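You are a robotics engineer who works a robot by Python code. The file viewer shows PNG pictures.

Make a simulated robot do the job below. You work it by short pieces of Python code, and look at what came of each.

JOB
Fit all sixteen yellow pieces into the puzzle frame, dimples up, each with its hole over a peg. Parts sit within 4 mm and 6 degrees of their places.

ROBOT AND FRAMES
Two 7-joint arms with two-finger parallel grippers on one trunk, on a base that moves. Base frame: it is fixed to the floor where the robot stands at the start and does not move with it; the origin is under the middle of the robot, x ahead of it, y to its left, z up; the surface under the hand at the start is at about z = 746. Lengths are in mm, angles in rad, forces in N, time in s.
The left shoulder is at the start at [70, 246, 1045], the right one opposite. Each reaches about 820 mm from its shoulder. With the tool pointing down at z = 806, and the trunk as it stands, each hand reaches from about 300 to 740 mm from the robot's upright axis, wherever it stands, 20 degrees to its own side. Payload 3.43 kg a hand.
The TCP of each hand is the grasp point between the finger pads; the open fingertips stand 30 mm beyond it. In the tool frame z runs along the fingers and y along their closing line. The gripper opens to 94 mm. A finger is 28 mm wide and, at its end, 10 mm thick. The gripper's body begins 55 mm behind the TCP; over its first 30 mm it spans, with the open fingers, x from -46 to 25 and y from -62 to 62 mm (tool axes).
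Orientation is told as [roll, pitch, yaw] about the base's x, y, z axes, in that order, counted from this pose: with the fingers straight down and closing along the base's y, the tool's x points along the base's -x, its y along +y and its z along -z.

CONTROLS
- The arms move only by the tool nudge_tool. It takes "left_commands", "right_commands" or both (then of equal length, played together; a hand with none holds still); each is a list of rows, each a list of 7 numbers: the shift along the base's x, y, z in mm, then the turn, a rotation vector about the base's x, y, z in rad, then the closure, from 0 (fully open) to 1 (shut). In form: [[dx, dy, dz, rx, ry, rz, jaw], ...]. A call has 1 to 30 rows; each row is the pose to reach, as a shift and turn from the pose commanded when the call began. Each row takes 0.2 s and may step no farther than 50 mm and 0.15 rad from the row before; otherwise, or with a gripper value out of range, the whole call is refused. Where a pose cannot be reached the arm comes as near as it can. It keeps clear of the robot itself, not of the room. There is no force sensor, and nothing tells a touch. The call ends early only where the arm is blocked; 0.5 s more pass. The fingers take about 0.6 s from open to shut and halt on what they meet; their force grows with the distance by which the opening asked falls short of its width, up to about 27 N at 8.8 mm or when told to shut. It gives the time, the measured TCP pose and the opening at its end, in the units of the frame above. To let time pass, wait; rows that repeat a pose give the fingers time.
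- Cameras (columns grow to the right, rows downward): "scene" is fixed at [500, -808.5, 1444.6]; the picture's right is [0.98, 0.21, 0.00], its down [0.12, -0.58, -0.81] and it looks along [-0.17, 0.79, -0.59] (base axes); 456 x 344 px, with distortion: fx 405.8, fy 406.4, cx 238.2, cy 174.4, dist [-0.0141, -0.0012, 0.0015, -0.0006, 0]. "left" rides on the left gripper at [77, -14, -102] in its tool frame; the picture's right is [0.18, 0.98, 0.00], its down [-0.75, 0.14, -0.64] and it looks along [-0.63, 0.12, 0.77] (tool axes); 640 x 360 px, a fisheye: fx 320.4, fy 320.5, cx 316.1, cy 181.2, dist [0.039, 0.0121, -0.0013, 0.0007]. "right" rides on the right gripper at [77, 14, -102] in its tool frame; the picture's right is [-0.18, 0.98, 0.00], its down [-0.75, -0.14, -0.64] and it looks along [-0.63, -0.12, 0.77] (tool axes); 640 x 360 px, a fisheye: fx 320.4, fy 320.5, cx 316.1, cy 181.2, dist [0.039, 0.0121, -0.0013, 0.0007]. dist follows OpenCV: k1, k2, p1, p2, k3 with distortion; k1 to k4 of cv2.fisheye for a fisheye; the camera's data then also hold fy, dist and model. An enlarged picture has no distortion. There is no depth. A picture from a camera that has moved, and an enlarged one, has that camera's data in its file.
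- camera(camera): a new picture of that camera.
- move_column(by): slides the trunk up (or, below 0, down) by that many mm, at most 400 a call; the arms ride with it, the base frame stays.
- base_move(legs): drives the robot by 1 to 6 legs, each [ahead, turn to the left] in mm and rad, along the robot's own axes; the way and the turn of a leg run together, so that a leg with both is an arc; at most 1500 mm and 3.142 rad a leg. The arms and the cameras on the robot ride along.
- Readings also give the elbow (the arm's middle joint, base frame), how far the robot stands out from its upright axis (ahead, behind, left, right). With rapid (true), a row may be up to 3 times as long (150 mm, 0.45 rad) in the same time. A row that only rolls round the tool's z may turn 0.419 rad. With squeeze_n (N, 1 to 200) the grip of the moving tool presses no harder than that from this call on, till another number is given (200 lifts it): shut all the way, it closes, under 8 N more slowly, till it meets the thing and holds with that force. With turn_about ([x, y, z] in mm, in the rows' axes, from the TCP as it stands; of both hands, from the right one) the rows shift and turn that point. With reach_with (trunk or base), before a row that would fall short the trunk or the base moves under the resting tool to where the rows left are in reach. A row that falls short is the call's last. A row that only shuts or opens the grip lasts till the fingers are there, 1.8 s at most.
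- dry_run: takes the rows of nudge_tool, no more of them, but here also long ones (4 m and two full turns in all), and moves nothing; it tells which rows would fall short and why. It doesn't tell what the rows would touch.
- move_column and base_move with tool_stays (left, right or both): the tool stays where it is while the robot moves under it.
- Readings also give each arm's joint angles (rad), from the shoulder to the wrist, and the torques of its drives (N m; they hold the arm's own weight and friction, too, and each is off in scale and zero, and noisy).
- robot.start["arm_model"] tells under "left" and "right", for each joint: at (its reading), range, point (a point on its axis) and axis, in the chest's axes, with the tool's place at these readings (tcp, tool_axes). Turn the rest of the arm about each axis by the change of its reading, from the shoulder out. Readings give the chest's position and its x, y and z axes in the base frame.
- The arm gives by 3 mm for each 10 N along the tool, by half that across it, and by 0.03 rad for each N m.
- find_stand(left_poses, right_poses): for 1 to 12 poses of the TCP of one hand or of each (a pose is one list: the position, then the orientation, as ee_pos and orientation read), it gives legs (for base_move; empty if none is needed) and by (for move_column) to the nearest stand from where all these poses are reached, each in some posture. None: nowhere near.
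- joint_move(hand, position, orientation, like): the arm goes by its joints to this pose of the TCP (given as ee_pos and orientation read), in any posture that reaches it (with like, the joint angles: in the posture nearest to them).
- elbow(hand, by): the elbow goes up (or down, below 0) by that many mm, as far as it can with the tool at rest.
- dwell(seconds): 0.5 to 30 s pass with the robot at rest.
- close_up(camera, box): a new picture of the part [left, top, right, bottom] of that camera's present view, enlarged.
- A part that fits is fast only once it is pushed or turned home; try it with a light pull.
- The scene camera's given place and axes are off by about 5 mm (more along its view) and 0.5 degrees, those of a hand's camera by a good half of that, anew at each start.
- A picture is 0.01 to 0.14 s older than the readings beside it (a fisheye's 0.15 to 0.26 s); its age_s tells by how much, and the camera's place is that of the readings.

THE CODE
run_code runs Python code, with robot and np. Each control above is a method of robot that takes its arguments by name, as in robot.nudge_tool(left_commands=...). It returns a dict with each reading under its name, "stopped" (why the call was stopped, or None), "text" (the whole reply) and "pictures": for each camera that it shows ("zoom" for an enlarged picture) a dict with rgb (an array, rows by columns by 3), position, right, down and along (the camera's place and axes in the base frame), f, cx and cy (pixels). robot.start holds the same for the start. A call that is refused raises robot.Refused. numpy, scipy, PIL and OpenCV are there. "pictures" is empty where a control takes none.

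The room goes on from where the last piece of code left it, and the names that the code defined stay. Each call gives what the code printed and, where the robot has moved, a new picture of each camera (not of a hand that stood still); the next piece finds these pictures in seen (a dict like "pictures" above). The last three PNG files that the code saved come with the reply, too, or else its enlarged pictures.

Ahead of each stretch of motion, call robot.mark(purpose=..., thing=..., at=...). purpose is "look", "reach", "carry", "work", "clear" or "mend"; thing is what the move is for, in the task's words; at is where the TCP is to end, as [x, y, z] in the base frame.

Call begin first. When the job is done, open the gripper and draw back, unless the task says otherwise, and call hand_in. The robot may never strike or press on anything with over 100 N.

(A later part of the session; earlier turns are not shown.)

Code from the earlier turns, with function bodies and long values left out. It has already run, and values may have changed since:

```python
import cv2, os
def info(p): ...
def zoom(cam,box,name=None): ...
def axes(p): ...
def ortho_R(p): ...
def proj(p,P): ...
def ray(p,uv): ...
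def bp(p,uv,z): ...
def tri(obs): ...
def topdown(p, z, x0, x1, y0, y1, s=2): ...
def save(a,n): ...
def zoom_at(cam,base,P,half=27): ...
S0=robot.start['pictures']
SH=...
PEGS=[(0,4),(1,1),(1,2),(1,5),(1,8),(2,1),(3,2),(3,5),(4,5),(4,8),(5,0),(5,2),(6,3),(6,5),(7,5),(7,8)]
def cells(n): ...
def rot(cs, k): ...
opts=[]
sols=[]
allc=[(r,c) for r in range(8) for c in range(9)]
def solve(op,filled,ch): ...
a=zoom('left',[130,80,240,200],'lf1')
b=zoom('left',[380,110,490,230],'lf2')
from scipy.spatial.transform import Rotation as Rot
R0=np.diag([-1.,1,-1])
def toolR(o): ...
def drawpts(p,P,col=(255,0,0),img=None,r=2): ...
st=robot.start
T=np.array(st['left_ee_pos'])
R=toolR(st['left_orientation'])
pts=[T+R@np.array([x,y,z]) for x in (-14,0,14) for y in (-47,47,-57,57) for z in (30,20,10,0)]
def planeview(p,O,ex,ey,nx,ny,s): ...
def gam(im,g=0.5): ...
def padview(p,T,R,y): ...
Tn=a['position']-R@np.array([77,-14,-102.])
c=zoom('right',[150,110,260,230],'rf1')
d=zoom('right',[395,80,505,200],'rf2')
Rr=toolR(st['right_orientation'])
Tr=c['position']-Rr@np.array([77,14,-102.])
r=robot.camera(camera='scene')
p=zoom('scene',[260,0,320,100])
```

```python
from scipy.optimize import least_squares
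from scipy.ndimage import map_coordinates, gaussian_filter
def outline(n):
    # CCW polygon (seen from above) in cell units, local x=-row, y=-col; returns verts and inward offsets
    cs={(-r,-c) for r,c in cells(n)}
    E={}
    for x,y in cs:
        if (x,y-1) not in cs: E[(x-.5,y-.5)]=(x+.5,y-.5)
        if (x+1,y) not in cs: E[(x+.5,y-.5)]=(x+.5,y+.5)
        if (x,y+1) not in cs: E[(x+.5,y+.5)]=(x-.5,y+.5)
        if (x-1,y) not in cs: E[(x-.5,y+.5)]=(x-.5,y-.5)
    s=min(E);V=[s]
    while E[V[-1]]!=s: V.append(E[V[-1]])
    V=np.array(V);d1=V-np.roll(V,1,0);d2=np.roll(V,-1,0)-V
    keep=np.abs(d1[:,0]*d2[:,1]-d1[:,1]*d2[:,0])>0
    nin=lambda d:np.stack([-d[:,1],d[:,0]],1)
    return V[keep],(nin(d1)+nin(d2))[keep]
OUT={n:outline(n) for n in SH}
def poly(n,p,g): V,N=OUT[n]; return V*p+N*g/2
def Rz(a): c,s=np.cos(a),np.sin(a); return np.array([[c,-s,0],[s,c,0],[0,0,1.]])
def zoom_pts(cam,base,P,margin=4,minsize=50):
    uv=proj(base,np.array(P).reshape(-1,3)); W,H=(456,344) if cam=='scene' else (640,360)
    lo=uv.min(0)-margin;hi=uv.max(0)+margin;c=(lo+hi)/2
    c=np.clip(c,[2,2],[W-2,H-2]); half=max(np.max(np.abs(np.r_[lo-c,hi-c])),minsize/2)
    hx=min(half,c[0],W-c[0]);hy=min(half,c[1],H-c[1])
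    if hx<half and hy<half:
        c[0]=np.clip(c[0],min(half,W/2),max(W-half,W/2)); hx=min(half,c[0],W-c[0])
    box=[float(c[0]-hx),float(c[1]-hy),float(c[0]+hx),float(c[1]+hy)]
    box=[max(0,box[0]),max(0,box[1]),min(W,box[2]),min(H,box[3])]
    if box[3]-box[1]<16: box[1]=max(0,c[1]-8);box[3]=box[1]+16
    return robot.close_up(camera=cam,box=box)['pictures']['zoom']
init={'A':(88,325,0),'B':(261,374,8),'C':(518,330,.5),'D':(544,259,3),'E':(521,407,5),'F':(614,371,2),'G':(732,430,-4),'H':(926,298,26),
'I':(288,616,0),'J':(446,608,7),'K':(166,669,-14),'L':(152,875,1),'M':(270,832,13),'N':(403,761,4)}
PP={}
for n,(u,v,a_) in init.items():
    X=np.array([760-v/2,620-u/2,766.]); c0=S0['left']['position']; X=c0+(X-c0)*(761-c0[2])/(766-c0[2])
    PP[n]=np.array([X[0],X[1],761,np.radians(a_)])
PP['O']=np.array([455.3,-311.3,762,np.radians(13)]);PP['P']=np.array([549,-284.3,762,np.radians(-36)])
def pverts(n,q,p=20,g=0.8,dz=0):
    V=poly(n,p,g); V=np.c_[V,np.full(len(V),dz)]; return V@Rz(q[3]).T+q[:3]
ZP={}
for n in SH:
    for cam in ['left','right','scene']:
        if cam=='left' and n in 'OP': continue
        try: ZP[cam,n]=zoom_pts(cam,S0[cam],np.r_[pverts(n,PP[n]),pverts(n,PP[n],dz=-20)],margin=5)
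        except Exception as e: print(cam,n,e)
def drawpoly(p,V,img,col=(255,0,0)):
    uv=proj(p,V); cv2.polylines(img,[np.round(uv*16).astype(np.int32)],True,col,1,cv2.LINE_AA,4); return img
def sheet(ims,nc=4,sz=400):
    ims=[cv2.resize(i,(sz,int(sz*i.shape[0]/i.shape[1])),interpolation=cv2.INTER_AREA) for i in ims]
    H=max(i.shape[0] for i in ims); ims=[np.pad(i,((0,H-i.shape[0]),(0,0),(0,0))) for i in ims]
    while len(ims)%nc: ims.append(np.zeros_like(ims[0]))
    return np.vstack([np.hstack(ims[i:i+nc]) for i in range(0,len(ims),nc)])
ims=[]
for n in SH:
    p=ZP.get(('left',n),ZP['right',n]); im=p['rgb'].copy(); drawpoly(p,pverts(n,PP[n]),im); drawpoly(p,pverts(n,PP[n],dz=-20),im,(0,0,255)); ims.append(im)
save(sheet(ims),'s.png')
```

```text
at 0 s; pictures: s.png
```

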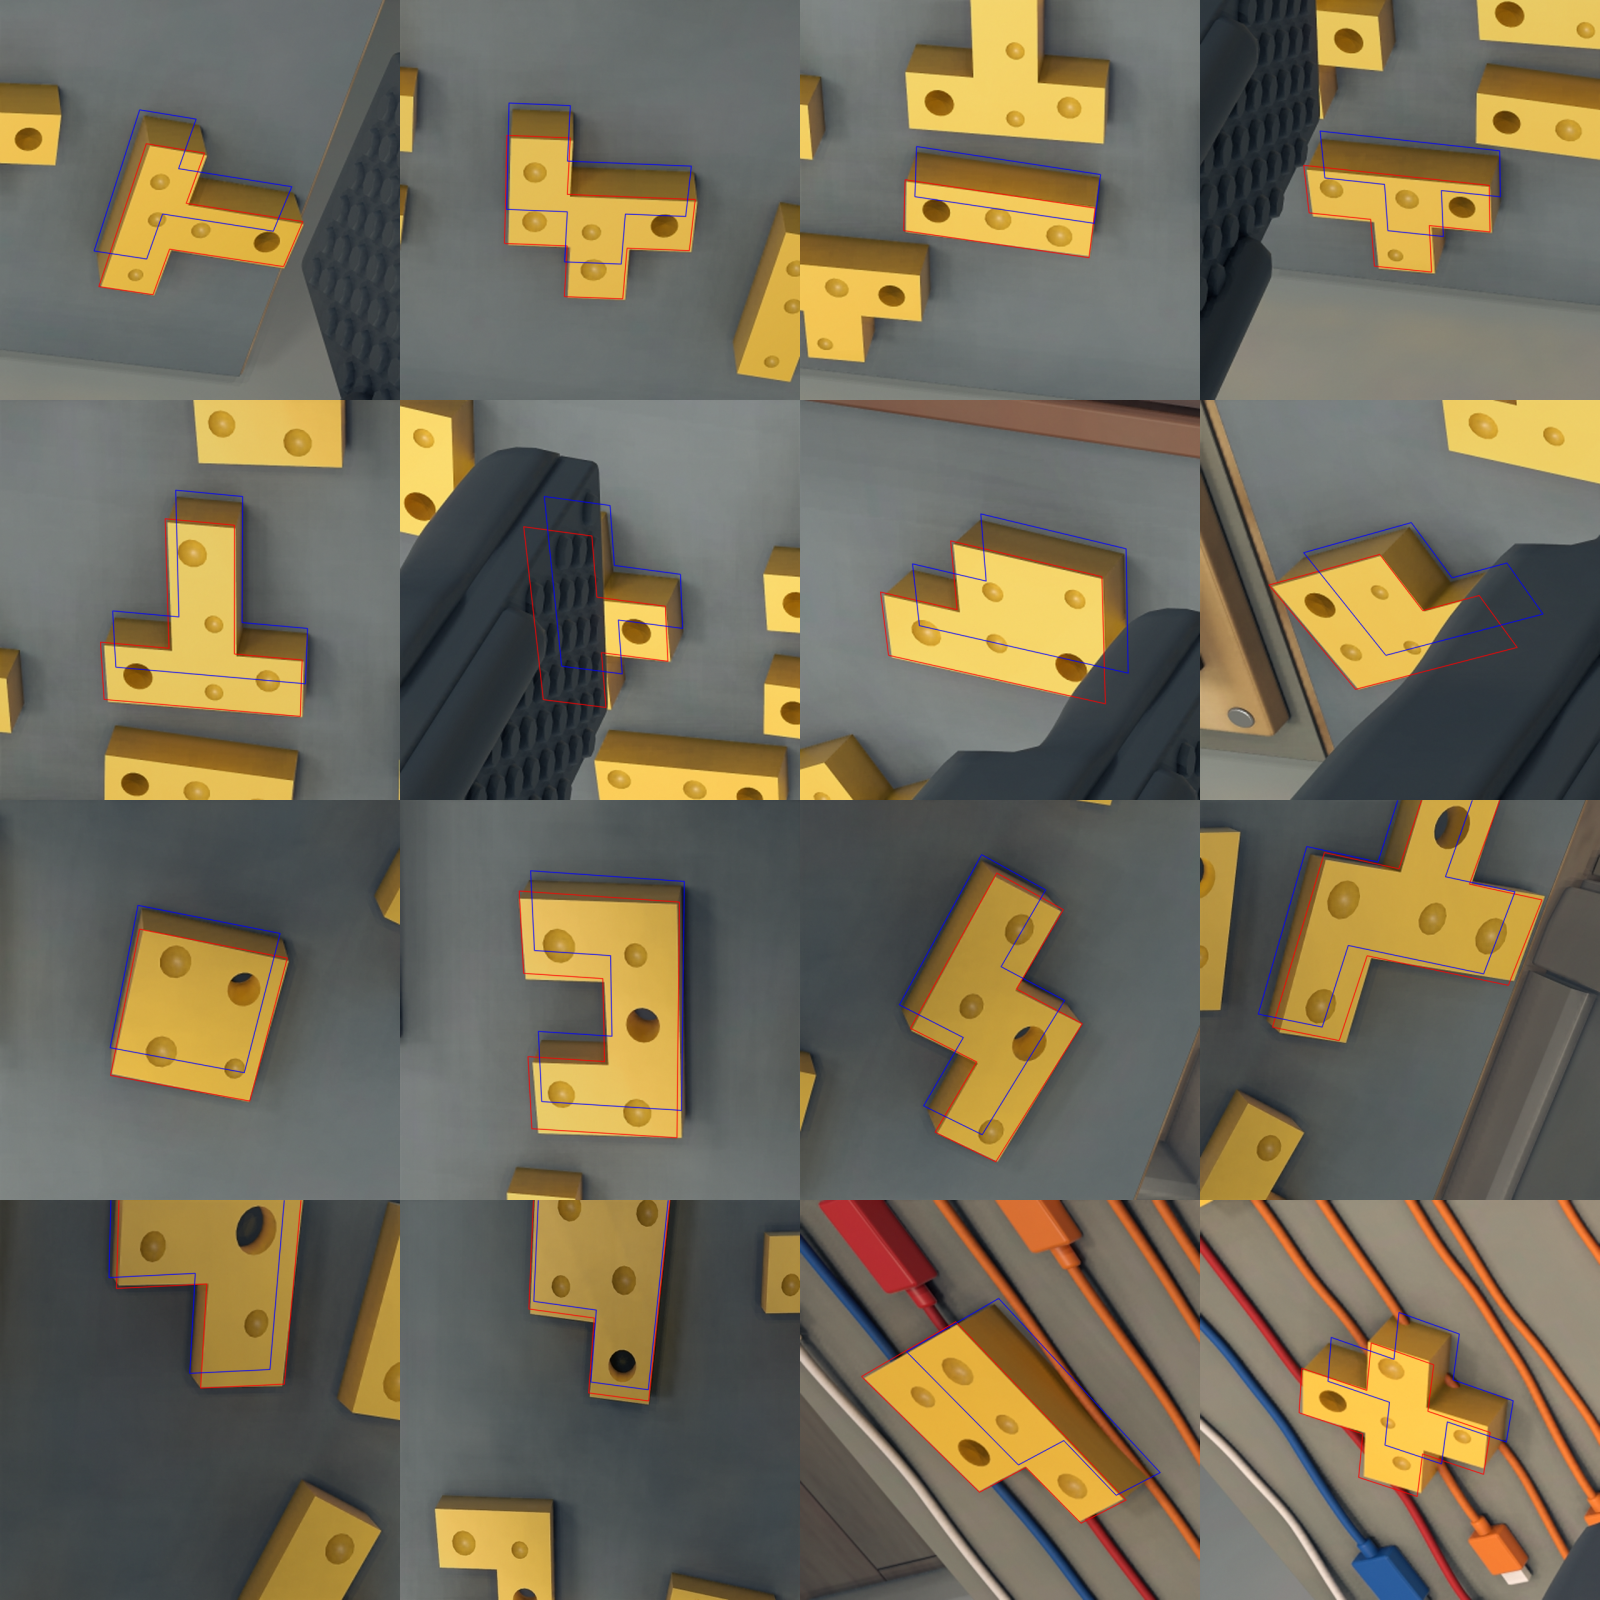

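```python
def prep(p):
    if 'F' not in p:
        p['F']=cv2.GaussianBlur(p['rgb'].astype(np.float32),(0,0),1.0)
    return p['F']
def samp(p,uv):
    F=prep(p); sh=uv.shape[:-1]; u=uv.reshape(-1,2)
    out=np.stack([map_coordinates(F[...,k],[u[:,1],u[:,0]],order=1,mode='nearest') for k in range(3)],-1)
    return out.reshape(sh+(3,))
def isyellow(c): return (c[...,0]>60)&(c[...,2]<0.62*c[...,0])&(c[...,1]>0.55*c[...,0])&(c[...,1]<0.98*c[...,0])
def search(p,P,Nout,Tan,R,kind='top',minc=8):
    # P: 3D points, Nout: 3D outward dirs. returns ok, uv_meas, normal
    uv=proj(p,P); t=proj(p,P+0.5*Tan)-uv; t/=np.linalg.norm(t,axis=1,keepdims=True)+1e-12
    n=np.c_[t[:,1],-t[:,0]]; o=proj(p,P+0.5*Nout)-uv; n*=np.where(np.sum(n*o,1)<0,-1,1)[:,None]
    H,W=p['rgb'].shape[:2]; s=np.arange(-R-5,R+5.01,0.5)
    inside=(uv[:,0]>6)&(uv[:,0]<W-7)&(uv[:,1]>6)&(uv[:,1]<H-7)&(((P-p['position'])@p['along'])>5)
    C=sum(samp(p,uv[:,None]+s[None,:,None]*n[:,None]+k*t[:,None]) for k in(-2,-1,0,1,2))/5
    D=C[:,3:]-C[:,:-3]; sm=(s[3:]+s[:-3])/2
    G=np.linalg.norm(D,axis=2)
    idx=np.arange(len(sm)); ci=C[:,np.clip(idx-5,0,len(s)-1)]; co=C[:,np.clip(idx+8,0,len(s)-1)]
    if kind=='top': val=isyellow(ci)&(D[...,0]<0)
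    elif kind=='bot': val=isyellow(ci*1.5)&~isyellow(co*1.5)
    elif kind=='any': val=np.ones(G.shape,bool)
    else: val=kind(ci,co,D)
    pk=np.zeros(G.shape,bool); pk[:,1:-1]=(G[:,1:-1]>=G[:,2:])&(G[:,1:-1]>=G[:,:-2])
    Sc=np.where(val&pk&(np.abs(sm)<=R)[None],G,0)
    Sc2=np.where(Sc>minc*0.5,np.minimum(Sc,25)*np.exp(-0.5*(sm/(0.8*R))**2)[None],0)
    j=np.clip(Sc2.argmax(1),1,len(sm)-2); i=np.arange(len(P))
    a,b,c=G[i,j-1],G[i,j],G[i,j+1]; d=np.clip(0.5*(a-c)/np.minimum(a-2*b+c,-1e-6),-1,1)
    off=sm[j]+0.5*d
    ok=inside&(Sc[i,j]>minc*0.5)
    return ok,uv+off[:,None]*n,n
def esamples(n,step=2.5,trim=2.0,p=19.7):
    V,N=OUT[n]; out=[]
    for i in range(len(V)):
        j=(i+1)%len(V); L=np.linalg.norm(V[j]-V[i])*p; d=(V[j]-V[i])/np.linalg.norm(V[j]-V[i])
        for t in np.arange(trim,L-trim+1e-6,step)/L:
            out.append(np.r_[V[i]*(1-t)+V[j]*t,d,d[1],-d[0],i])
    return np.array(out)  # cell xy, tangent, outward normal, edge id
ES={n:esamples(n) for n in SH}
def elocal(S,p,g,dz): return np.c_[S[:,:2]*p-S[:,4:6]*g/2,np.zeros(len(S))+dz]
def inpoly(V,Q):
    c=np.asarray(V[:,:2],np.float32).reshape(-1,1,2)
    return np.array([cv2.pointPolygonTest(c,(float(q[0]),float(q[1])),True) for q in Q])
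def v3(a): return np.c_[a,np.zeros(len(a))]
def pobs(pic,n,Rm,t,p,g,h,R,bottom=True):
    S=ES[n]; res=[]
    P=elocal(S,p,g,0)@Rm.T+t; No=v3(S[:,4:6])@Rm.T; Ta=v3(S[:,2:4])@Rm.T
    ok,uv,nn=search(pic,P,No,Ta,R,'top'); res.append((S[ok],np.zeros(ok.sum()),uv[ok],nn[ok]))
    if bottom:
        Pl=elocal(S,p,g,-h); cl=(pic['position']-t)@Rm
        Q=Pl+(cl-Pl)*((0-Pl[:,2])/(cl[2]-Pl[:,2]))[:,None]
        vis=(inpoly(poly(n,p,g),Q)<-2.5)&(np.sum((Q-Pl)[:,:2]*S[:,4:6],1)>3)
        ok,uv,nn=search(pic,Pl@Rm.T+t,No,Ta,R,'bot'); ok&=vis
        res.append((S[ok],np.ones(ok.sum()),uv[ok],nn[ok]))
    return [np.concatenate(x) for x in zip(*res)]
def camadj(p,d):
    q=dict(p); Rm=ortho_R(p)@Rot.from_rotvec(d[3:]).as_matrix().T
    q['position']=p['position']+d[:3]; q['right'],q['down'],q['along']=Rm; return q
# per picture fit (x,y,yaw,p,g,h) at a fixed z
def fit1(pic,n,q0,free=True,Rs=(14,6,3),p0=19.7,g0=0.8,h0=16):
    prep(pic); x=np.r_[q0[0],q0[1],q0[3],p0,g0,h0]
    for R in Rs:
        S,b,uv,nn=pobs(pic,n,Rz(x[2]),np.r_[x[:2],q0[2]],x[3],x[4],x[5],R)
        def f(x):
            P=elocal(S,x[3],x[4],-b*x[5])@Rz(x[2]).T+np.r_[x[:2],q0[2]]
            w=0.1 if free else 100
            return np.r_[np.sum((proj(pic,P)-uv)*nn,1),w*(x[3]-p0),w*(x[4]-g0),w*(x[5]-h0)]
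        r=least_squares(f,x,loss='cauchy',f_scale=max(0.5,R/6)); x=r.x
    return x,np.median(np.abs(r.fun)),len(S)
FIT={}
for (cam,n),pic in sorted(ZP.items()):
    try:
        x,e,m=fit1(pic,n,PP[n],Rs=(24,12,6,3)); FIT[cam,n]=x
        print(cam,n,np.round(x[:2],1),np.round(np.degrees(x[2]),1),np.round(x[3:],2),round(e,2),m)
    except Exception as ex: print(cam,n,ex)
```

```text
left A [601.7 578.8] -0.6 [19.88  0.97 17.88] 0.06 130
left B [576.7 491.3] 8.0 [19.87  0.94 17.89] 0.12 107
left C [598.8 360.7] 1.4 [19.91  0.99 17.88] 0.04 83
left D [634.9 347.8] 4.0 [19.9   0.99 17.91] 0.11 98
left E [560.1 359.8] 5.5 [19.88  0.96 17.91] 0.11 107
left F [578.2 312.3] 4.0 [19.88  0.96 17.91] 0.11 45
left G [548.2 252.4] -3.8 [19.89  0.97 17.96] 0.05 91
left H [614.9 154.4] 26.4 [19.9   1.   17.92] 0.06 75
left I [454.  477.3] -1.1 [19.79  0.76 17.76] 0.06 75
left J [458.1 397.4] 8.8 [19.9   0.97 18.04] 0.12 109
left K [427.  538.7] -13.2 [19.89  0.96 17.79] 0.03 92
left L [322.7 545.9] 3.2 [19.89  0.97 17.78] 0.06 95
left M [344.5 486.4] 11.6 [19.92  1.   16.  ] 0.1 39
left N [381.3 418.9] 4.1 [19.91  0.96 16.  ] 0.04 51
right A [597.8 580.6] -0.4 [19.52  0.9  17.46] 0.04 42
right B [573.5 485.2] 8.1 [19.49  0.84 17.55] 0.1 118
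right C [595.7 357.1] 1.6 [19.51  0.85 17.53] 0.07 90
right D [631.4 344.5] 4.2 [19.53  0.82 17.52] 0.08 103
right E [557.6 356.1] 5.6 [19.56  0.93 17.6 ] 0.11 126
right F [575.6 309.6] 4.1 [19.57  0.92 17.57] 0.1 105
right G [546.2 250.7] -3.6 [19.56  0.9  17.52] 0.09 110
right H [612.2 154.4] 26.5 [19.58  0.86 17.57] 0.06 62
right I [453.  471.2] -0.9 [19.51  0.89 17.53] 0.11 90
right J [457.2 392.9] 8.9 [19.56  0.93 17.59] 0.1 128
right K [426.3 531.2] -13.1 [19.53  0.91 17.52] 0.07 94
right L [323.8 537.9] 3.2 [19.55  0.81 17.38] 0.06 54
right M [345.3 479.7] 11.6 [19.48  0.8  17.41] 0.06 70
right N [381.6 413.7] 4.2 [19.59  0.91 17.41] 0.07 95
right O [ 455.3 -311.2] 13.0 [19.62  0.84 17.57] 0.13 85
right P [ 549.1 -283.9] -33.4 [19.64  0.89 17.55] 0.14 113
scene A [603.7 575.6] -0.8 [19.77  0.72 17.74] 0.08 104
scene B [578.4 488.5] 7.7 [19.77  0.89 17.78] 0.08 109
scene C [599.8 358.4] 1.2 [19.91  0.99 17.7 ] 0.07 67
scene D [635.7 345.3] 3.8 [19.83  1.   17.77] 0.08 108
scene E [561.3 357.7] 5.2 [19.82  0.9  17.75] 0.07 117
scene F [579.  310.3] 3.7 [19.73  0.78 17.8 ] 0.08 95
scene G [549.  250.9] -4.1 [19.82  0.87 17.85] 0.09 88
scene H [614.7 152.8] 26.1 [19.82  0.98 17.6 ] 0.06 85
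scene I [456.3 475.7] -1.2 [19.78  0.76 17.68] 0.06 75
scene J [460.1 395.9] 8.5 [19.8   0.88 17.7 ] 0.1 110
scene K [429.7 537.1] -13.6 [19.75  0.76 17.63] 0.07 105
scene L [326.  545.2] 2.9 [19.83  0.82 17.65] 0.08 93
scene M [347.4 485.7] 11.3 [19.83  0.92 17.82] 0.05 65
scene N [383.9 418. ] 3.9 [19.8   0.77 17.72] 0.06 96
scene O [ 453.7 -316.6] 12.6 [19.71  0.82 17.58] 0.07 94
scene P [ 548.2 -289.6] -33.8 [19.71  0.9  17.61] 0.08 116
at 0 s; pictures: none, as the robot has not moved
```

```python
a=zoom('scene',[238,150,276,180],'s1'); b=zoom('left',[195,25,250,80],'l1'); c=zoom('right',[360,10,415,65],'r1')
save(sheet([a['rgb'],b['rgb'],c['rgb']],3,640),'s.png')
```

```text
at 0 s; pictures: s.png
```

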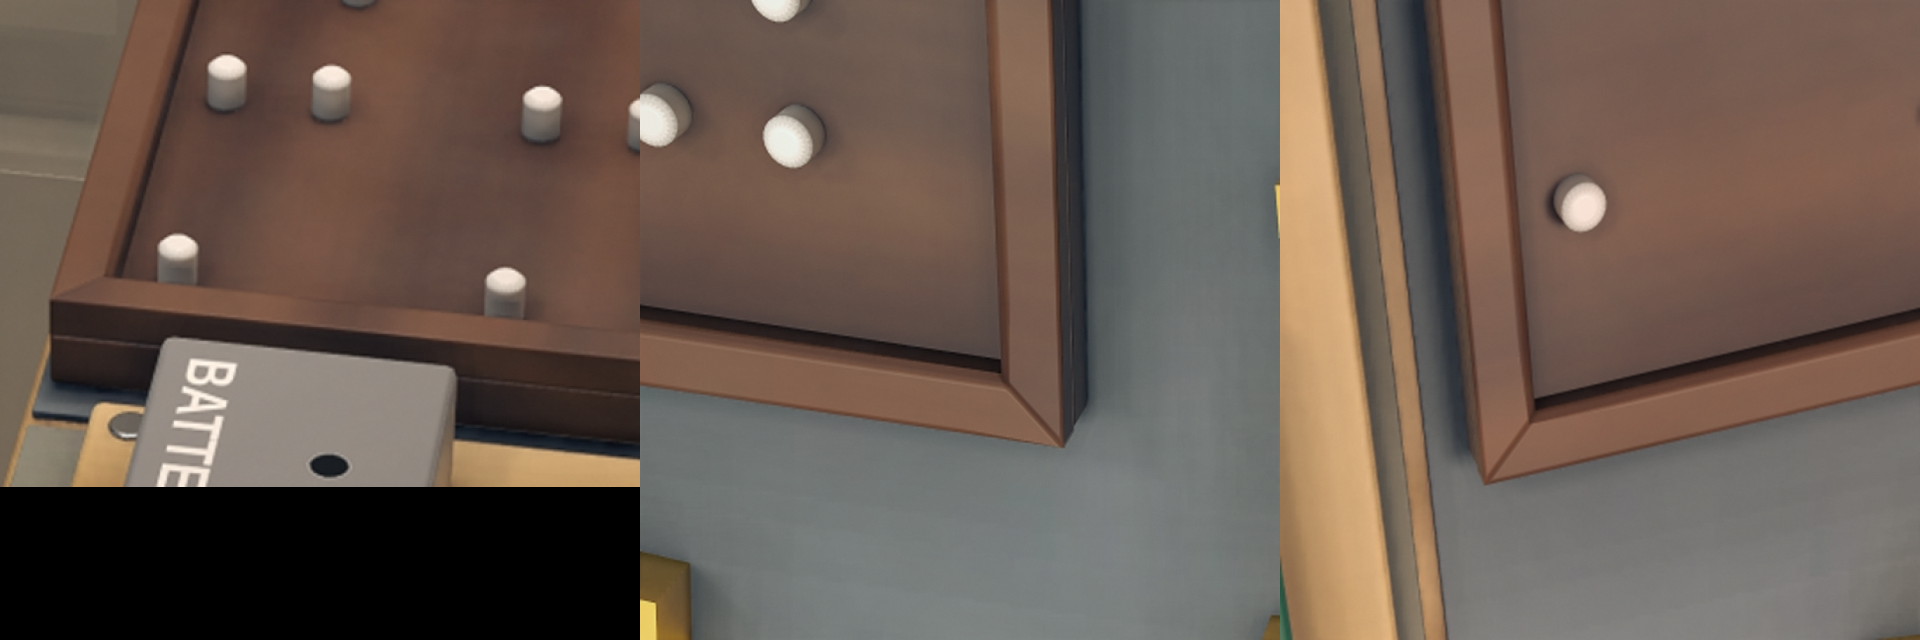

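```python
P_,G_,H_=20.0,1.0,18.0
names=list(SH); cams=['left','right','scene']
OBS={}
for (cam,n),pic in ZP.items():
    x=FIT[cam,n]
    if (cam,n) in [('right','A')]: continue
    OBS[cam,n]=pobs(pic,n,Rz(x[2]),np.r_[x[:2],PP[n][2]],x[3],x[4],x[5],3)
def unpack(x):
    dc={c:x[6*i:6*i+6] for i,c in enumerate(cams)}
    zt,g,h=x[18:21]; q={}
    for i,n in enumerate(names): q[n]=np.r_[x[21+3*i:23+3*i],zt,x[23+3*i]]
    e=x[69:75]; q['O'][2]+=e[0]; q['P'][2]+=e[3]
    Rm={n:Rz(q[n][3]) for n in names}
    Rm['O']=Rot.from_rotvec([e[1],e[2],0]).as_matrix()@Rm['O'];Rm['P']=Rot.from_rotvec([e[4],e[5],0]).as_matrix()@Rm['P']
    return dc,q,Rm,g,h
def fba(x):
    dc,q,Rm,g,h=unpack(x); out=[]
    for (cam,n),(S,b,uv,nn) in OBS.items():
        P=elocal(S,P_,g,-b*h)@Rm[n].T+q[n][:3]
        out.append(np.sum((proj(camadj(ZP[cam,n],dc[cam]),P)-uv)*nn,1)/0.5)
    for c in cams:
        s=(3,0.005) if c!='scene' else (5,0.009)
        out.append(dc[c][:3]/s[0]*0.3);out.append(dc[c][3:]/s[1]*0.3)
    return np.concatenate(out)
x0=np.r_[np.zeros(18),756,1,18,np.concatenate([[*FIT['scene',n][:2],FIT['scene',n][2]] for n in names]),np.zeros(6)]
r=least_squares(fba,x0,loss='soft_l1',x_scale='jac',max_nfev=60); 
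r=least_squares(fba,r.x,loss='cauchy',x_scale='jac',max_nfev=60); xba=r.x
DC,Q0,RM0,g,h=unpack(xba); print(np.median(np.abs(r.fun))*.5,g,h,xba[69:75])
for c in cams: print(c,np.round(DC[c][:3],2),np.round(np.degrees(DC[c][3:]),3))
for n in names: print(n,np.round(Q0[n][:3],1),round(np.degrees(Q0[n][3]),2))
```

```text
0.09201548606548376 0.9422126425622974 17.934927366579263 [ 0.09565445 -0.00057562 -0.0003595   0.10184009 -0.00030875  0.00015953]
left [-0.12  3.26 -4.19] [ 0.015 -0.046 -0.045]
right [-0.9  -0.75  2.69] [ 0.197  0.076 -0.113]
scene [ 2.94 -7.23  3.05] [-0.083 -0.093  0.223]
A [603.5 582.8 754.9] -0.6
B [578.3 494.9 754.9] 7.94
C [600.4 363.6 754.9] 1.35
D [636.8 350.5 754.9] 3.99
E [561.5 362.7 754.9] 5.41
F [579.6 314.9 754.9] 3.92
G [549.4 254.8 754.9] -3.85
H [616.4 156.2 754.9] 26.33
I [454.9 480.9 754.9] -1.1
J [459.  400.6 754.9] 8.74
K [427.8 542.6 754.9] -13.23
L [322.9 549.9 754.9] 3.12
M [344.8 490.1 754.9] 11.55
N [381.8 422.2 754.9] 4.11
O [ 455.2 -318.3  755. ] 12.87
P [ 550.9 -290.5  755. ] -33.52
at 0 s; pictures: none, as the robot has not moved
```

```python
def gxy(r,c): return np.array([(3.5-r)*P_,(4-c)*P_])
PEGXY=np.array([gxy(*p) for p in PEGS])
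FR=np.array([391.,235.,747.,np.radians(1.9)])  # centre, floor z, yaw
def fpts(L,FR): return np.asarray(L,float)@Rz(FR[3]).T+FR[:3]
# frame zooms
ZF=[]
corn=np.array([[90,100,8],[90,-100,8],[-90,-100,8],[-90,100,8]])
for cam in cams:
    ZF.append((cam,zoom_pts(cam,S0[cam],fpts(corn,FR),margin=3)))
    for sx in (1,-1):
        for sy in (1,-1):
            if sx<0 and cam!='scene': continue
            ZF.append((cam,zoom_pts(cam,S0[cam],fpts([[0,0,8],[90*sx,0,8],[90*sx,100*sy,8],[0,100*sy,8]],FR),margin=3)))
def circ(c,r,z,m=24):
    a=np.arange(m)*2*np.pi/m; return np.c_[c[0]+r*np.cos(a),c[1]+r*np.sin(a),np.full(m,z)]
ims=[]
for cam,pic in ZF:
    p=camadj(pic,DC[cam]); im=pic['rgb'].copy()
    for c in PEGXY:
        drawpoly(p,fpts(circ(c,3.7,0),FR),im); drawpoly(p,fpts(circ(c,2,10),FR),im,(0,0,255))
    drawpoly(p,fpts(corn*[80.5/90,90.5/100,1],FR),im,(0,255,0));drawpoly(p,fpts(corn*[90.5/90,100.5/100,1],FR),im,(0,255,0))
    ims.append(im)
save(sheet(ims,4,480),'s.png')
```

```text
at 0 s; pictures: s.png
```

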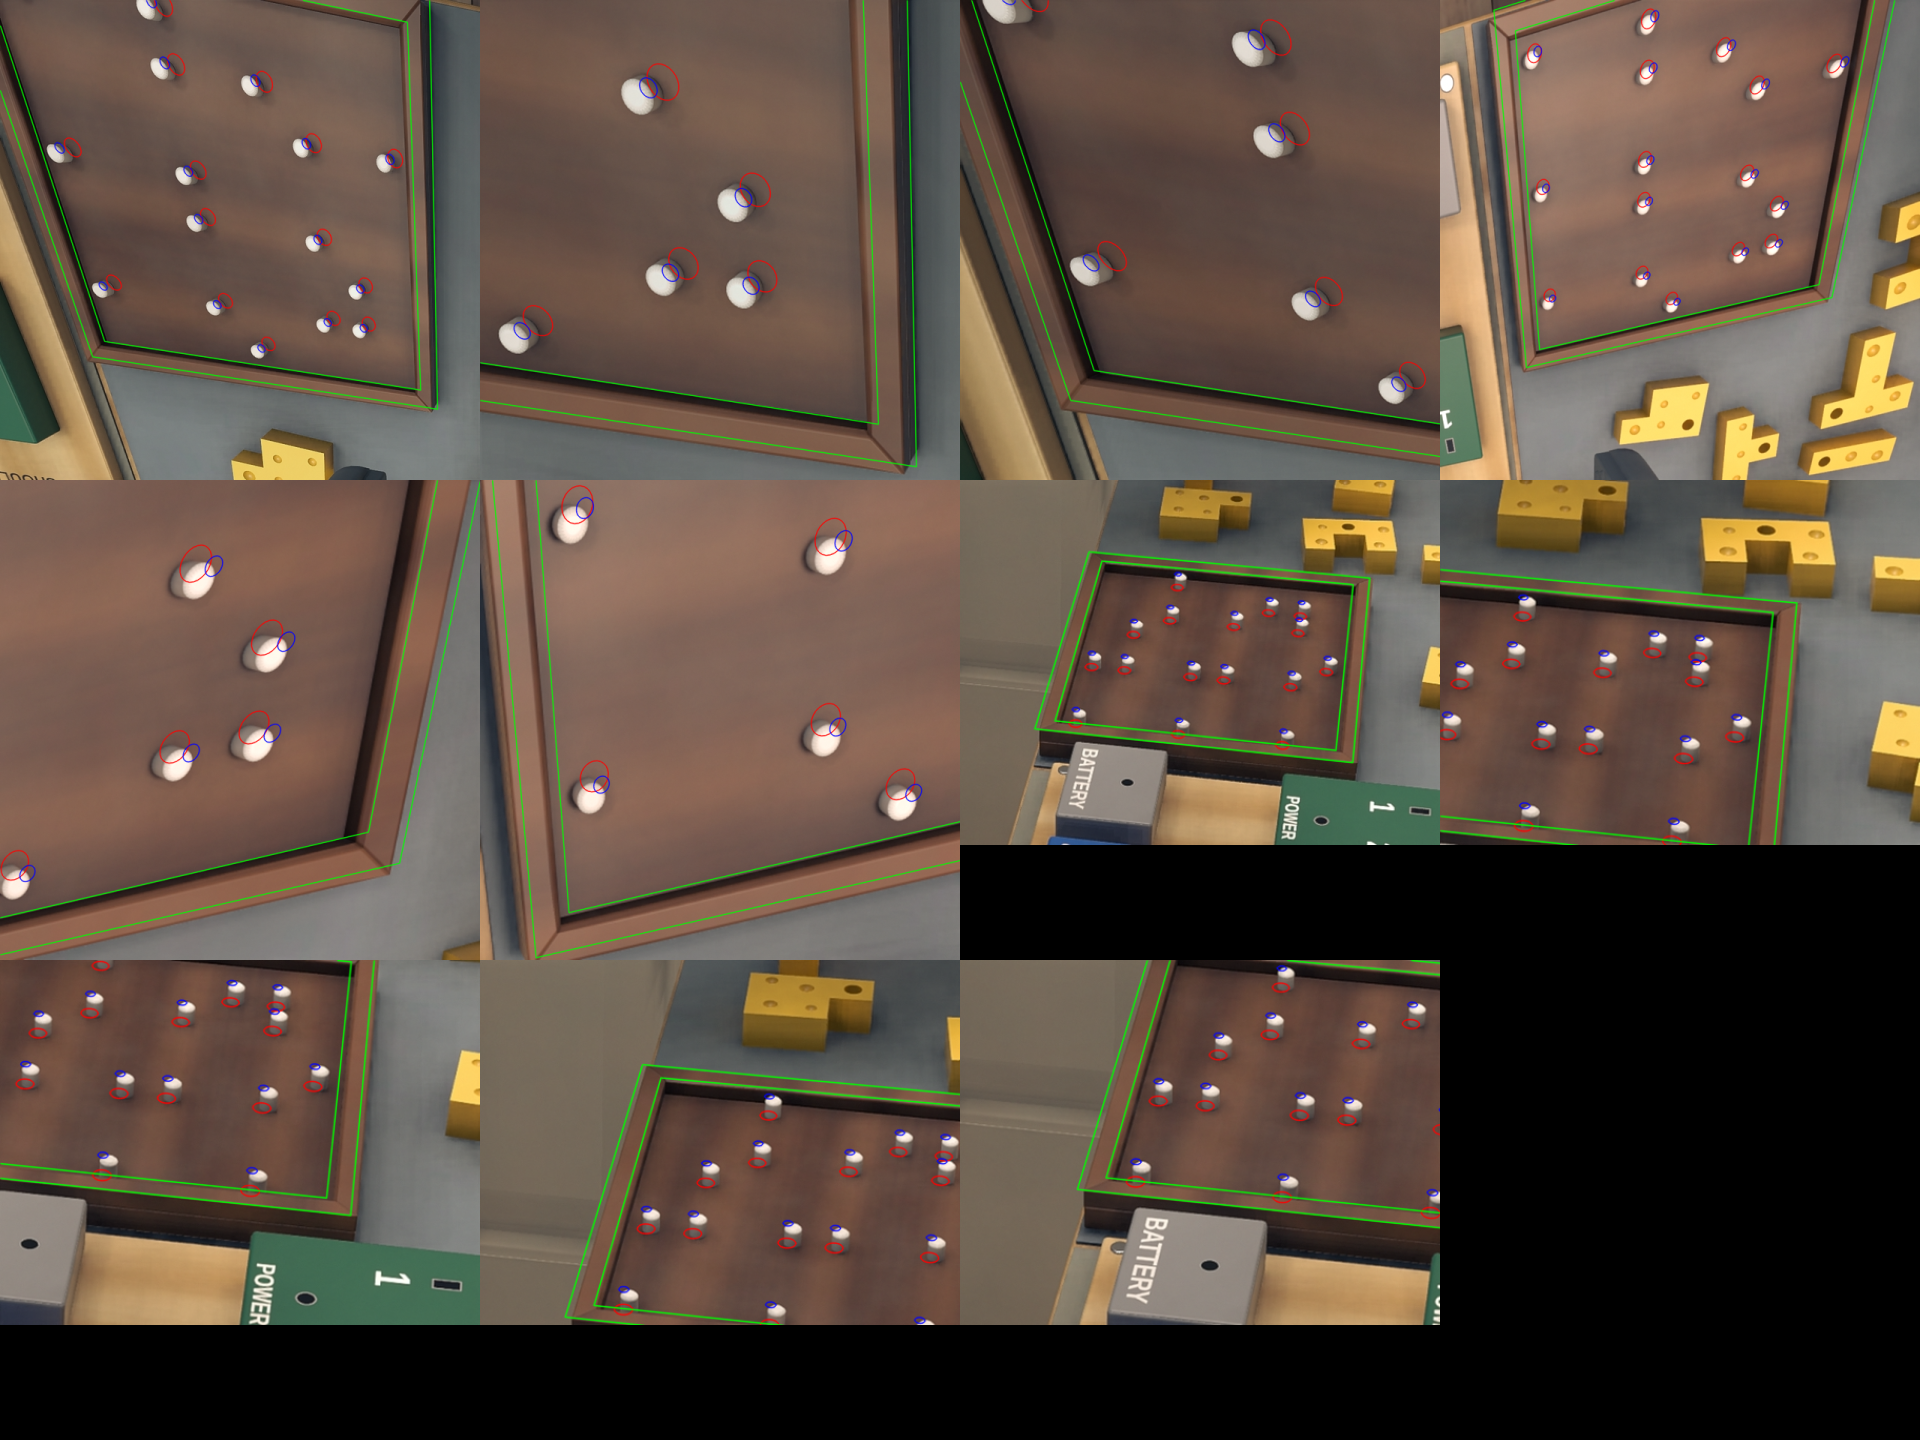

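```python
def search2(p,uv,n,R,kind,minc=8,tang=(-1,0,1)):
    t=np.c_[-n[:,1],n[:,0]]
    H,W=p['rgb'].shape[:2]; s=np.arange(-R-5,R+5.01,0.5)
    inside=(uv[:,0]>6)&(uv[:,0]<W-7)&(uv[:,1]>6)&(uv[:,1]<H-7)
    C=sum(samp(p,uv[:,None]+s[None,:,None]*n[:,None]+k*t[:,None]) for k in tang)/len(tang)
    D=C[:,3:]-C[:,:-3]; sm=(s[3:]+s[:-3])/2; G=np.linalg.norm(D,axis=2)
    idx=np.arange(len(sm)); ci=C[:,np.clip(idx-5,0,len(s)-1)]; co=C[:,np.clip(idx+8,0,len(s)-1)]
    val=kind(ci,co,D)
    pk=np.zeros(G.shape,bool); pk[:,1:-1]=(G[:,1:-1]>=G[:,2:])&(G[:,1:-1]>=G[:,:-2])
    Sc=np.where(val&pk&(np.abs(sm)<=R)[None],G,0)
    Sc2=np.where(Sc>minc*0.5,np.minimum(Sc,25)*np.exp(-0.5*(sm/(0.8*R))**2)[None],0)
    j=np.clip(Sc2.argmax(1),1,len(sm)-2); i=np.arange(len(uv))
    a,b,c=G[i,j-1],G[i,j],G[i,j+1]; d=np.clip(0.5*(a-c)/np.minimum(a-2*b+c,-1e-6),-1,1)
    off=sm[j]+0.5*d
    return inside&(Sc[i,j]>minc*0.5),uv+off[:,None]*n
def isbrown(c): return (c[...,0]>1.08*c[...,1])&(c[...,2]>0.45*c[...,0])&(c[...,0]<190)
def kpeg(ci,co,D): return (D[...,2]<0)&(ci[...,2]>0.75*ci[...,0])&(ci[...,2]>co[...,2]+15)&isbrown(co)
TH=np.linspace(0,np.pi/2,7); AA=np.arange(48)*2*np.pi/48
def pegcloud(sh):
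    r,ht,a,b=sh  # radius, height, rounding radial, rounding vertical
    pr=np.r_[r,r-a+a*np.cos(TH)]; pz=np.r_[0,ht-b+b*np.sin(TH)]
    return np.stack([np.outer(pr,np.cos(AA)),np.outer(pr,np.sin(AA)),np.outer(pz,np.ones(len(AA)))],-1).reshape(-1,3)
PHI=np.arange(20)*2*np.pi/20; NPH=np.c_[np.cos(PHI),np.sin(PHI)]
def pegobs(p,FR,sh,R,which=None):
    cl=pegcloud(sh); out=[]
    for k,c in enumerate(PEGXY):
        if which is not None and PEGS[k] not in which: continue
        X=fpts(cl+np.r_[c,0],FR)
        if np.min((X-p['position'])@p['along'])<10: continue
        uv=proj(p,X); j=(uv@NPH.T).argmax(0)
        ok,m=search2(p,uv[j],NPH,R,kpeg)
        # tangent to the cylinder sides: keep upper part only
        ok&=cl[j,2]>0.1
        for i in np.where(ok)[0]: out.append((k,j[i],*m[i],*NPH[i]))
    return np.array(out).reshape(-1,6)
def pegres(p,FR,sh,o):
    cl=pegcloud(sh); X=fpts(cl[o[:,1].astype(int)]+v3(PEGXY[o[:,0].astype(int)]),FR)
    return np.sum((proj(p,X)-o[:,2:4])*o[:,4:6],1)
for cam,pic in ZF: prep(pic)
PF=[camadj(pic,DC[cam]) for cam,pic in ZF]
x=np.r_[393.5,233.5,747,np.radians(1.9),3.7,10,2.5,2]
for R in (14,8,4,3,2):
    ob=[pegobs(p,x[:4],x[4:],R) for p in PF]
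    f=lambda x:np.concatenate([pegres(p,x[:4],x[4:],o) for p,o in zip(PF,ob)]+[[(x[2]-747)*10],0.5*(x[6:]-[2.5,2])])
    r=least_squares(f,x,loss='cauchy',f_scale=max(.5,R/5),x_scale='jac'); x=r.x
    print(np.round(x,3),np.degrees(x[3]),np.median(np.abs(r.fun)),len(r.fun))
FR=x[:4].copy();PSH=x[4:].copy()
for k in range(16):
    rr=np.concatenate([pegres(p,x[:4],x[4:],o[o[:,0]==k]) for p,o in zip(PF,ob)]); print(PEGS[k],round(np.median(np.abs(rr)),2),end='; ')
ims=[]
for i in (1,5,10):
    p=PF[i]; im=p['rgb'].copy()
    for c in PEGXY: drawpoly(p,fpts(circ(c,PSH[0],0),FR),im)
    for o in ob[i]: cv2.circle(im,(int(round(o[2])),int(round(o[3]))),1,(0,0,255),-1)
    drawpoly(p,fpts(corn*[80.5/90,90.5/100,1],FR),im,(0,255,0));drawpoly(p,fpts(corn*[90.5/90,100.5/100,1],FR),im,(0,255,0));drawpoly(p,fpts(corn*[80.5/90,90.5/100,0],FR),im,(0,255,255))
    ims.append(im)
save(sheet(ims,3,640),'s.png')
```

```text
[3.93502e+02 2.32060e+02 7.47000e+02 3.70000e-02 3.38100e+00 1.08660e+01
 1.84900e+00 1.22700e+00] 2.1195513876510317 0.22713823226956223 1188
[3.93544e+02 2.32002e+02 7.47000e+02 3.70000e-02 3.57600e+00 1.10990e+01
 2.79400e+00 1.76500e+00] 2.1072355927855804 0.18144141280686588 1189
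[3.93544e+02 2.31998e+02 7.47000e+02 3.70000e-02 3.57300e+00 1.10250e+01
 2.50100e+00 1.69100e+00] 2.106214883397449 0.17522412273831925 1188
[3.93543e+02 2.31993e+02 7.47000e+02 3.70000e-02 3.57400e+00 1.10990e+01
 2.73400e+00 1.77400e+00] 2.105785720937828 0.1726389983808974 1188
[3.93543e+02 2.31990e+02 7.47000e+02 3.70000e-02 3.57400e+00 1.10940e+01
 2.68700e+00 1.77800e+00] 2.1057907682977612 0.1686921695028103 1188
(0, 4) 0.16; (1, 1) 0.17; (1, 2) 0.14; (1, 5) 0.21; (1, 8) 0.23; (2, 1) 0.13; (3, 2) 0.17; (3, 5) 0.22; (4, 5) 0.16; (4, 8) 0.21; (5, 0) 0.15; (5, 2) 0.14; (6, 3) 0.14; (6, 5) 0.14; (7, 5) 0.14; (7, 8) 0.14;
at 0 s; pictures: s.png
```

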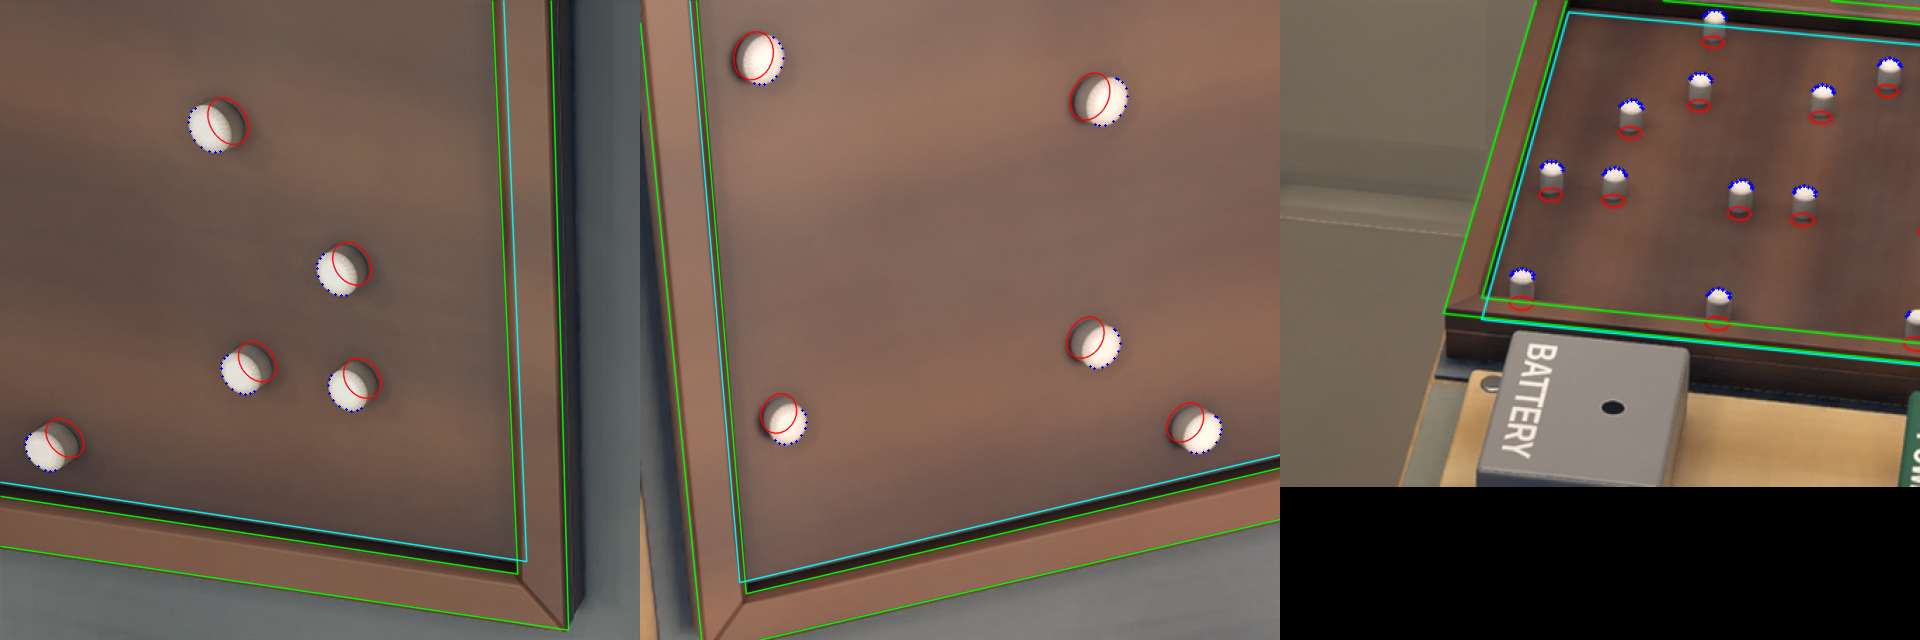

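```python
from scipy.signal import find_peaks
def rimprof(p,side,zref=755,rng=(-40,40),FRx=None):
    F=FR if FRx is None else FRx
    ax=0 if side[1]=='x' else 1; sg=1 if side[0]=='+' else -1; half=80 if ax==0 else 90
    s=np.arange(half-14,half+34,0.05); t=np.arange(rng[0],rng[1],1.0)
    Sg,Tg=np.meshgrid(s,t); L=np.zeros(Sg.shape+(3,)); L[...,ax]=sg*Sg; L[...,1-ax]=Tg; L[...,2]=zref-F[2]
    uv=proj(p,fpts(L,F)); H,W=p['rgb'].shape[:2]; ok=(uv[...,0]>0)&(uv[...,0]<W-1)&(uv[...,1]>0)&(uv[...,1]<H-1)
    C=samp(p,uv); C[~ok]=np.nan; C=np.nanmedian(C,0)
    G=np.linalg.norm(np.gradient(gaussian_filter(C,(2,0)),axis=0),axis=1)*20
    pk,_=find_peaks(np.nan_to_num(G),height=6,prominence=4)
    cl=(p['position']-F[:3])@Rz(F[3]); slope=(s[pk]-sg*cl[ax])/(zref-F[2]-cl[2])
    return [(round(s[i]-half,2),round(sl,3),int(G[i]),int(C[max(i-12,0),0]) if np.isfinite(C[max(i-12,0),0]) else -1) for i,sl in zip(pk,slope)]
import warnings; warnings.filterwarnings('ignore')
np.set_printoptions(suppress=True,linewidth=160,legacy='1.25')
for side,ids in (('+y',(1,4,7)),('-y',(2,5,8)),('+x',(1,2,4,5,7,8))):
    for i in ids:
        rg=(15,70) if side!='+x' else ((20,80) if i in(1,4,7) else (-80,-20))
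        print(side,ZF[i][0],rimprof(PF[i],side,rng=rg))
for i in (9,10): print('-x scene',rimprof(PF[i],'-x',rng=(20,80) if i==9 else (-80,-20)))
# hole radius
for n in 'CGJIK':
    p=camadj(ZP['left',n],DC['left']); q=Q0[n]
    a=np.arange(36)*np.pi/18; d=np.c_[np.cos(a),np.sin(a),0*a]
    ok,uv,nn=search(p,q[:3]+4.3*d,-d,np.c_[-d[:,1],d[:,0],0*a],6,'top')
    X=bp(p,uv[ok],q[2])-q[:3]; print(n,np.round(np.median(np.hypot(X[:,0],X[:,1])),2),np.round(X.mean(0),2),ok.sum())
```

```text
+y left [(-2.8, 0.252, 7, 104), (0.3, 0.244, 66, 96), (1.95, 0.24, 63, 91), (9.45, 0.221, 109, 118), (11.25, 0.217, 8, 50), (11.7, 0.216, 28, 49), (13.2, 0.212, 17, 39), (14.3, 0.209, 57, 31), (18.3, 0.199, 8, 78), (21.5, 0.191, 8, 87), (24.85, 0.183, 6, 94)]
+y right [(-3.1, -0.549, 122, 89), (-2.1, -0.552, 12, 33), (0.45, -0.557, 68, 44), (2.95, -0.563, 54, 108), (3.65, -0.565, 22, 127), (10.65, -0.581, 54, 126), (11.3, -0.582, 102, 113), (13.2, -0.587, 6, 112)]
+y scene [(-9.65, -1.633, 33, 64), (1.55, -1.65, 42, 70), (4.7, -1.654, 12, 124), (13.15, -1.666, 15, 109)]
-y left [(-5.6, -0.681, 14, 67), (-3.85, -0.686, 85, 52), (-3.05, -0.688, 12, 22), (1.15, -0.698, 44, 48), (3.2, -0.704, 31, 89), (3.95, -0.705, 13, 102), (11.0, -0.723, 28, 102), (11.65, -0.725, 30, 95), (14.6, -0.732, 81, 63), (15.5, -0.734, 62, 30), (22.45, -0.752, 103, 93), (23.75, -0.755, 84, 153), (24.75, -0.757, 12, 189)]
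-y right [(-2.0, 0.148, 11, 123), (0.15, 0.143, 91, 111), (2.0, 0.139, 87, 107), (9.4, 0.122, 103, 148), (10.15, 0.12, 44, 116), (11.85, 0.116, 60, 95), (14.85, 0.11, 30, 53), (18.95, 0.1, 47, 100), (19.55, 0.099, 145, 96)]
-y scene [(-0.5, 1.388, 13, 97), (7.95, 1.376, 41, 102), (17.85, 1.362, 6, 52), (19.65, 1.359, 9, 56), (31.95, 1.341, 13, 29)]
+x left [(-1.8, -0.348, 126, 77), (-1.0, -0.35, 14, 36), (0.5, -0.353, 79, 37), (2.65, -0.359, 61, 100), (3.35, -0.36, 18, 121), (10.4, -0.378, 59, 125), (11.05, -0.38, 72, 111)]
+x left [(-1.8, -0.348, 97, 70), (0.45, -0.353, 65, 35), (2.6, -0.359, 42, 91), (3.35, -0.36, 7, 110), (10.35, -0.378, 44, 110), (11.05, -0.38, 71, 97), (28.25, -0.423, 6, 109)]
+x right [(-1.7, -0.314, 119, 90), (0.35, -0.318, 83, 46), (2.5, -0.323, 58, 116), (10.2, -0.341, 53, 144), (10.85, -0.343, 73, 129), (12.7, -0.347, 9, 111), (26.8, -0.379, 6, 133)]
+x right [(-1.5, -0.314, 147, 102), (0.5, -0.319, 75, 44), (2.65, -0.324, 83, 110), (3.45, -0.326, 17, 144), (10.35, -0.341, 70, 142), (11.1, -0.343, 74, 119), (12.85, -0.347, 11, 107), (14.35, -0.351, 10, 115)]
+x scene [(0.65, -0.014, 26, 82), (10.0, -0.028, 33, 128), (12.0, -0.031, 21, 86)]
+x scene [(2.0, -0.016, 30, 100), (9.95, -0.028, 33, 115), (12.15, -0.031, 17, 79)]
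-x scene [(-1.2, -0.216, 32, 71), (0.3, -0.218, 47, 53), (10.7, -0.233, 28, 106)]
-x scene [(-1.15, -0.216, 37, 77), (0.35, -0.218, 47, 55), (10.85, -0.233, 23, 113)]
C 4.32 [0. 0. 0.] 36
G 4.33 [-0.43 -0.53  0.  ] 31
J 4.33 [ 0.   -0.01  0.  ] 36
I 4.33 [-0.02 -0.02  0.  ] 36
K 4.34 [-0.   -0.01  0.  ] 36
at 0 s; pictures: none, as the robot has not moved
```

```python
CL,CR,CS=[camadj(S0[c],DC[c]) for c in cams]
print('poster corner',tri([(CL,(82,205)),(CR,(368,211))]))
print('table far edge',bp(CL,np.array([[386,193.],[230,180]]),737))
pz=zoom('left',[330,0,640,260]); save(pz['rgb'],'a.png')
pz2=zoom('scene',[200,0,456,200]); save(pz2['rgb'],'b.png')
print(robot.find_stand(left_poses=[[603,545,779,0,0,0],[603,545,779,0,0,1.57],[323,550,779,0,0,1.57],[330,160,790,0,0,-1.57],[616,170,779,0,0,0.46]],right_poses=[[455,-310,779,0,0,0.2],[550,-270,779,0,0,-0.6],[460,300,790,0,0,-1.57],[400,230,790,0,0,0]])['text'])
def dr(hand,pos,yaw):
    st=robot.start; d=np.array(pos)-np.array(st[hand+'_ee_pos'])
    r=robot.dry_run(**{hand+'_commands':[[*d[:2],d[2]+80,0,0,yaw,0],[*d,0,0,yaw,0]]}); return r
r=dr('left',[603,545,779],0); print(r)
for h,pos,y in [('left',[603,545,779],1.57),('left',[603,545,779],-1.57),('right',[460,300,790],-1.57),('right',[460,300,790],0),('right',[400,230,790],0),('right',[550,-270,779],-0.6)]:
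    print(h,pos,y,dr(h,pos,y)['text'])
```

```text
poster corner (array([710.48794127,  92.70952721, 835.7993637 ]), [1.1, 1.1])
table far edge [[674.80027472 609.37685144 737.        ]
 [695.60483947 334.62946287 737.        ]]
legs: [[0.0, 0.785], [212.1, 0.0], [0.0, -0.785]]
by: 100.0
{'stopped': None, 'text': 'every row is in reach', 'every row is in reach': '', 'pictures': {}}
left [603, 545, 779] 1.57 every row is in reach
left [603, 545, 779] -1.57 every row is in reach
right [460, 300, 790] -1.57 right hand would fall short: row 1, 2 (row 1: the arm would meet the robot's body; short by 135.0 mm and 0.663 rad; no clear posture reaches the last pose from here; with reach_with the robot looks for a place from which the rows are in reach)
right [460, 300, 790] 0 right hand would fall short: row 1, 2 (row 1: the arm would meet the robot's body; short by 140.0 mm and 0.0 rad; no clear posture reaches the last pose from here; with reach_with the robot looks for a place from which the rows are in reach)
right [400, 230, 790] 0 right hand would fall short: row 1, 2 (row 1: joint 2 at its end (1 is at the shoulder); short by 10.0 mm and 0.0 rad; no clear posture reaches the last pose from here; it does with the base 100.0 mm ahead and 0.0 to the left; it does with the tool turned by [0.192, 0.192, 0.0] rad about the base axes; with reach_with the robot looks for a place from which the rows are in reach)
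right [550, -270, 779] -0.6 every row is in reach
at 0 s; pictures: scene, a.png, b.png
```

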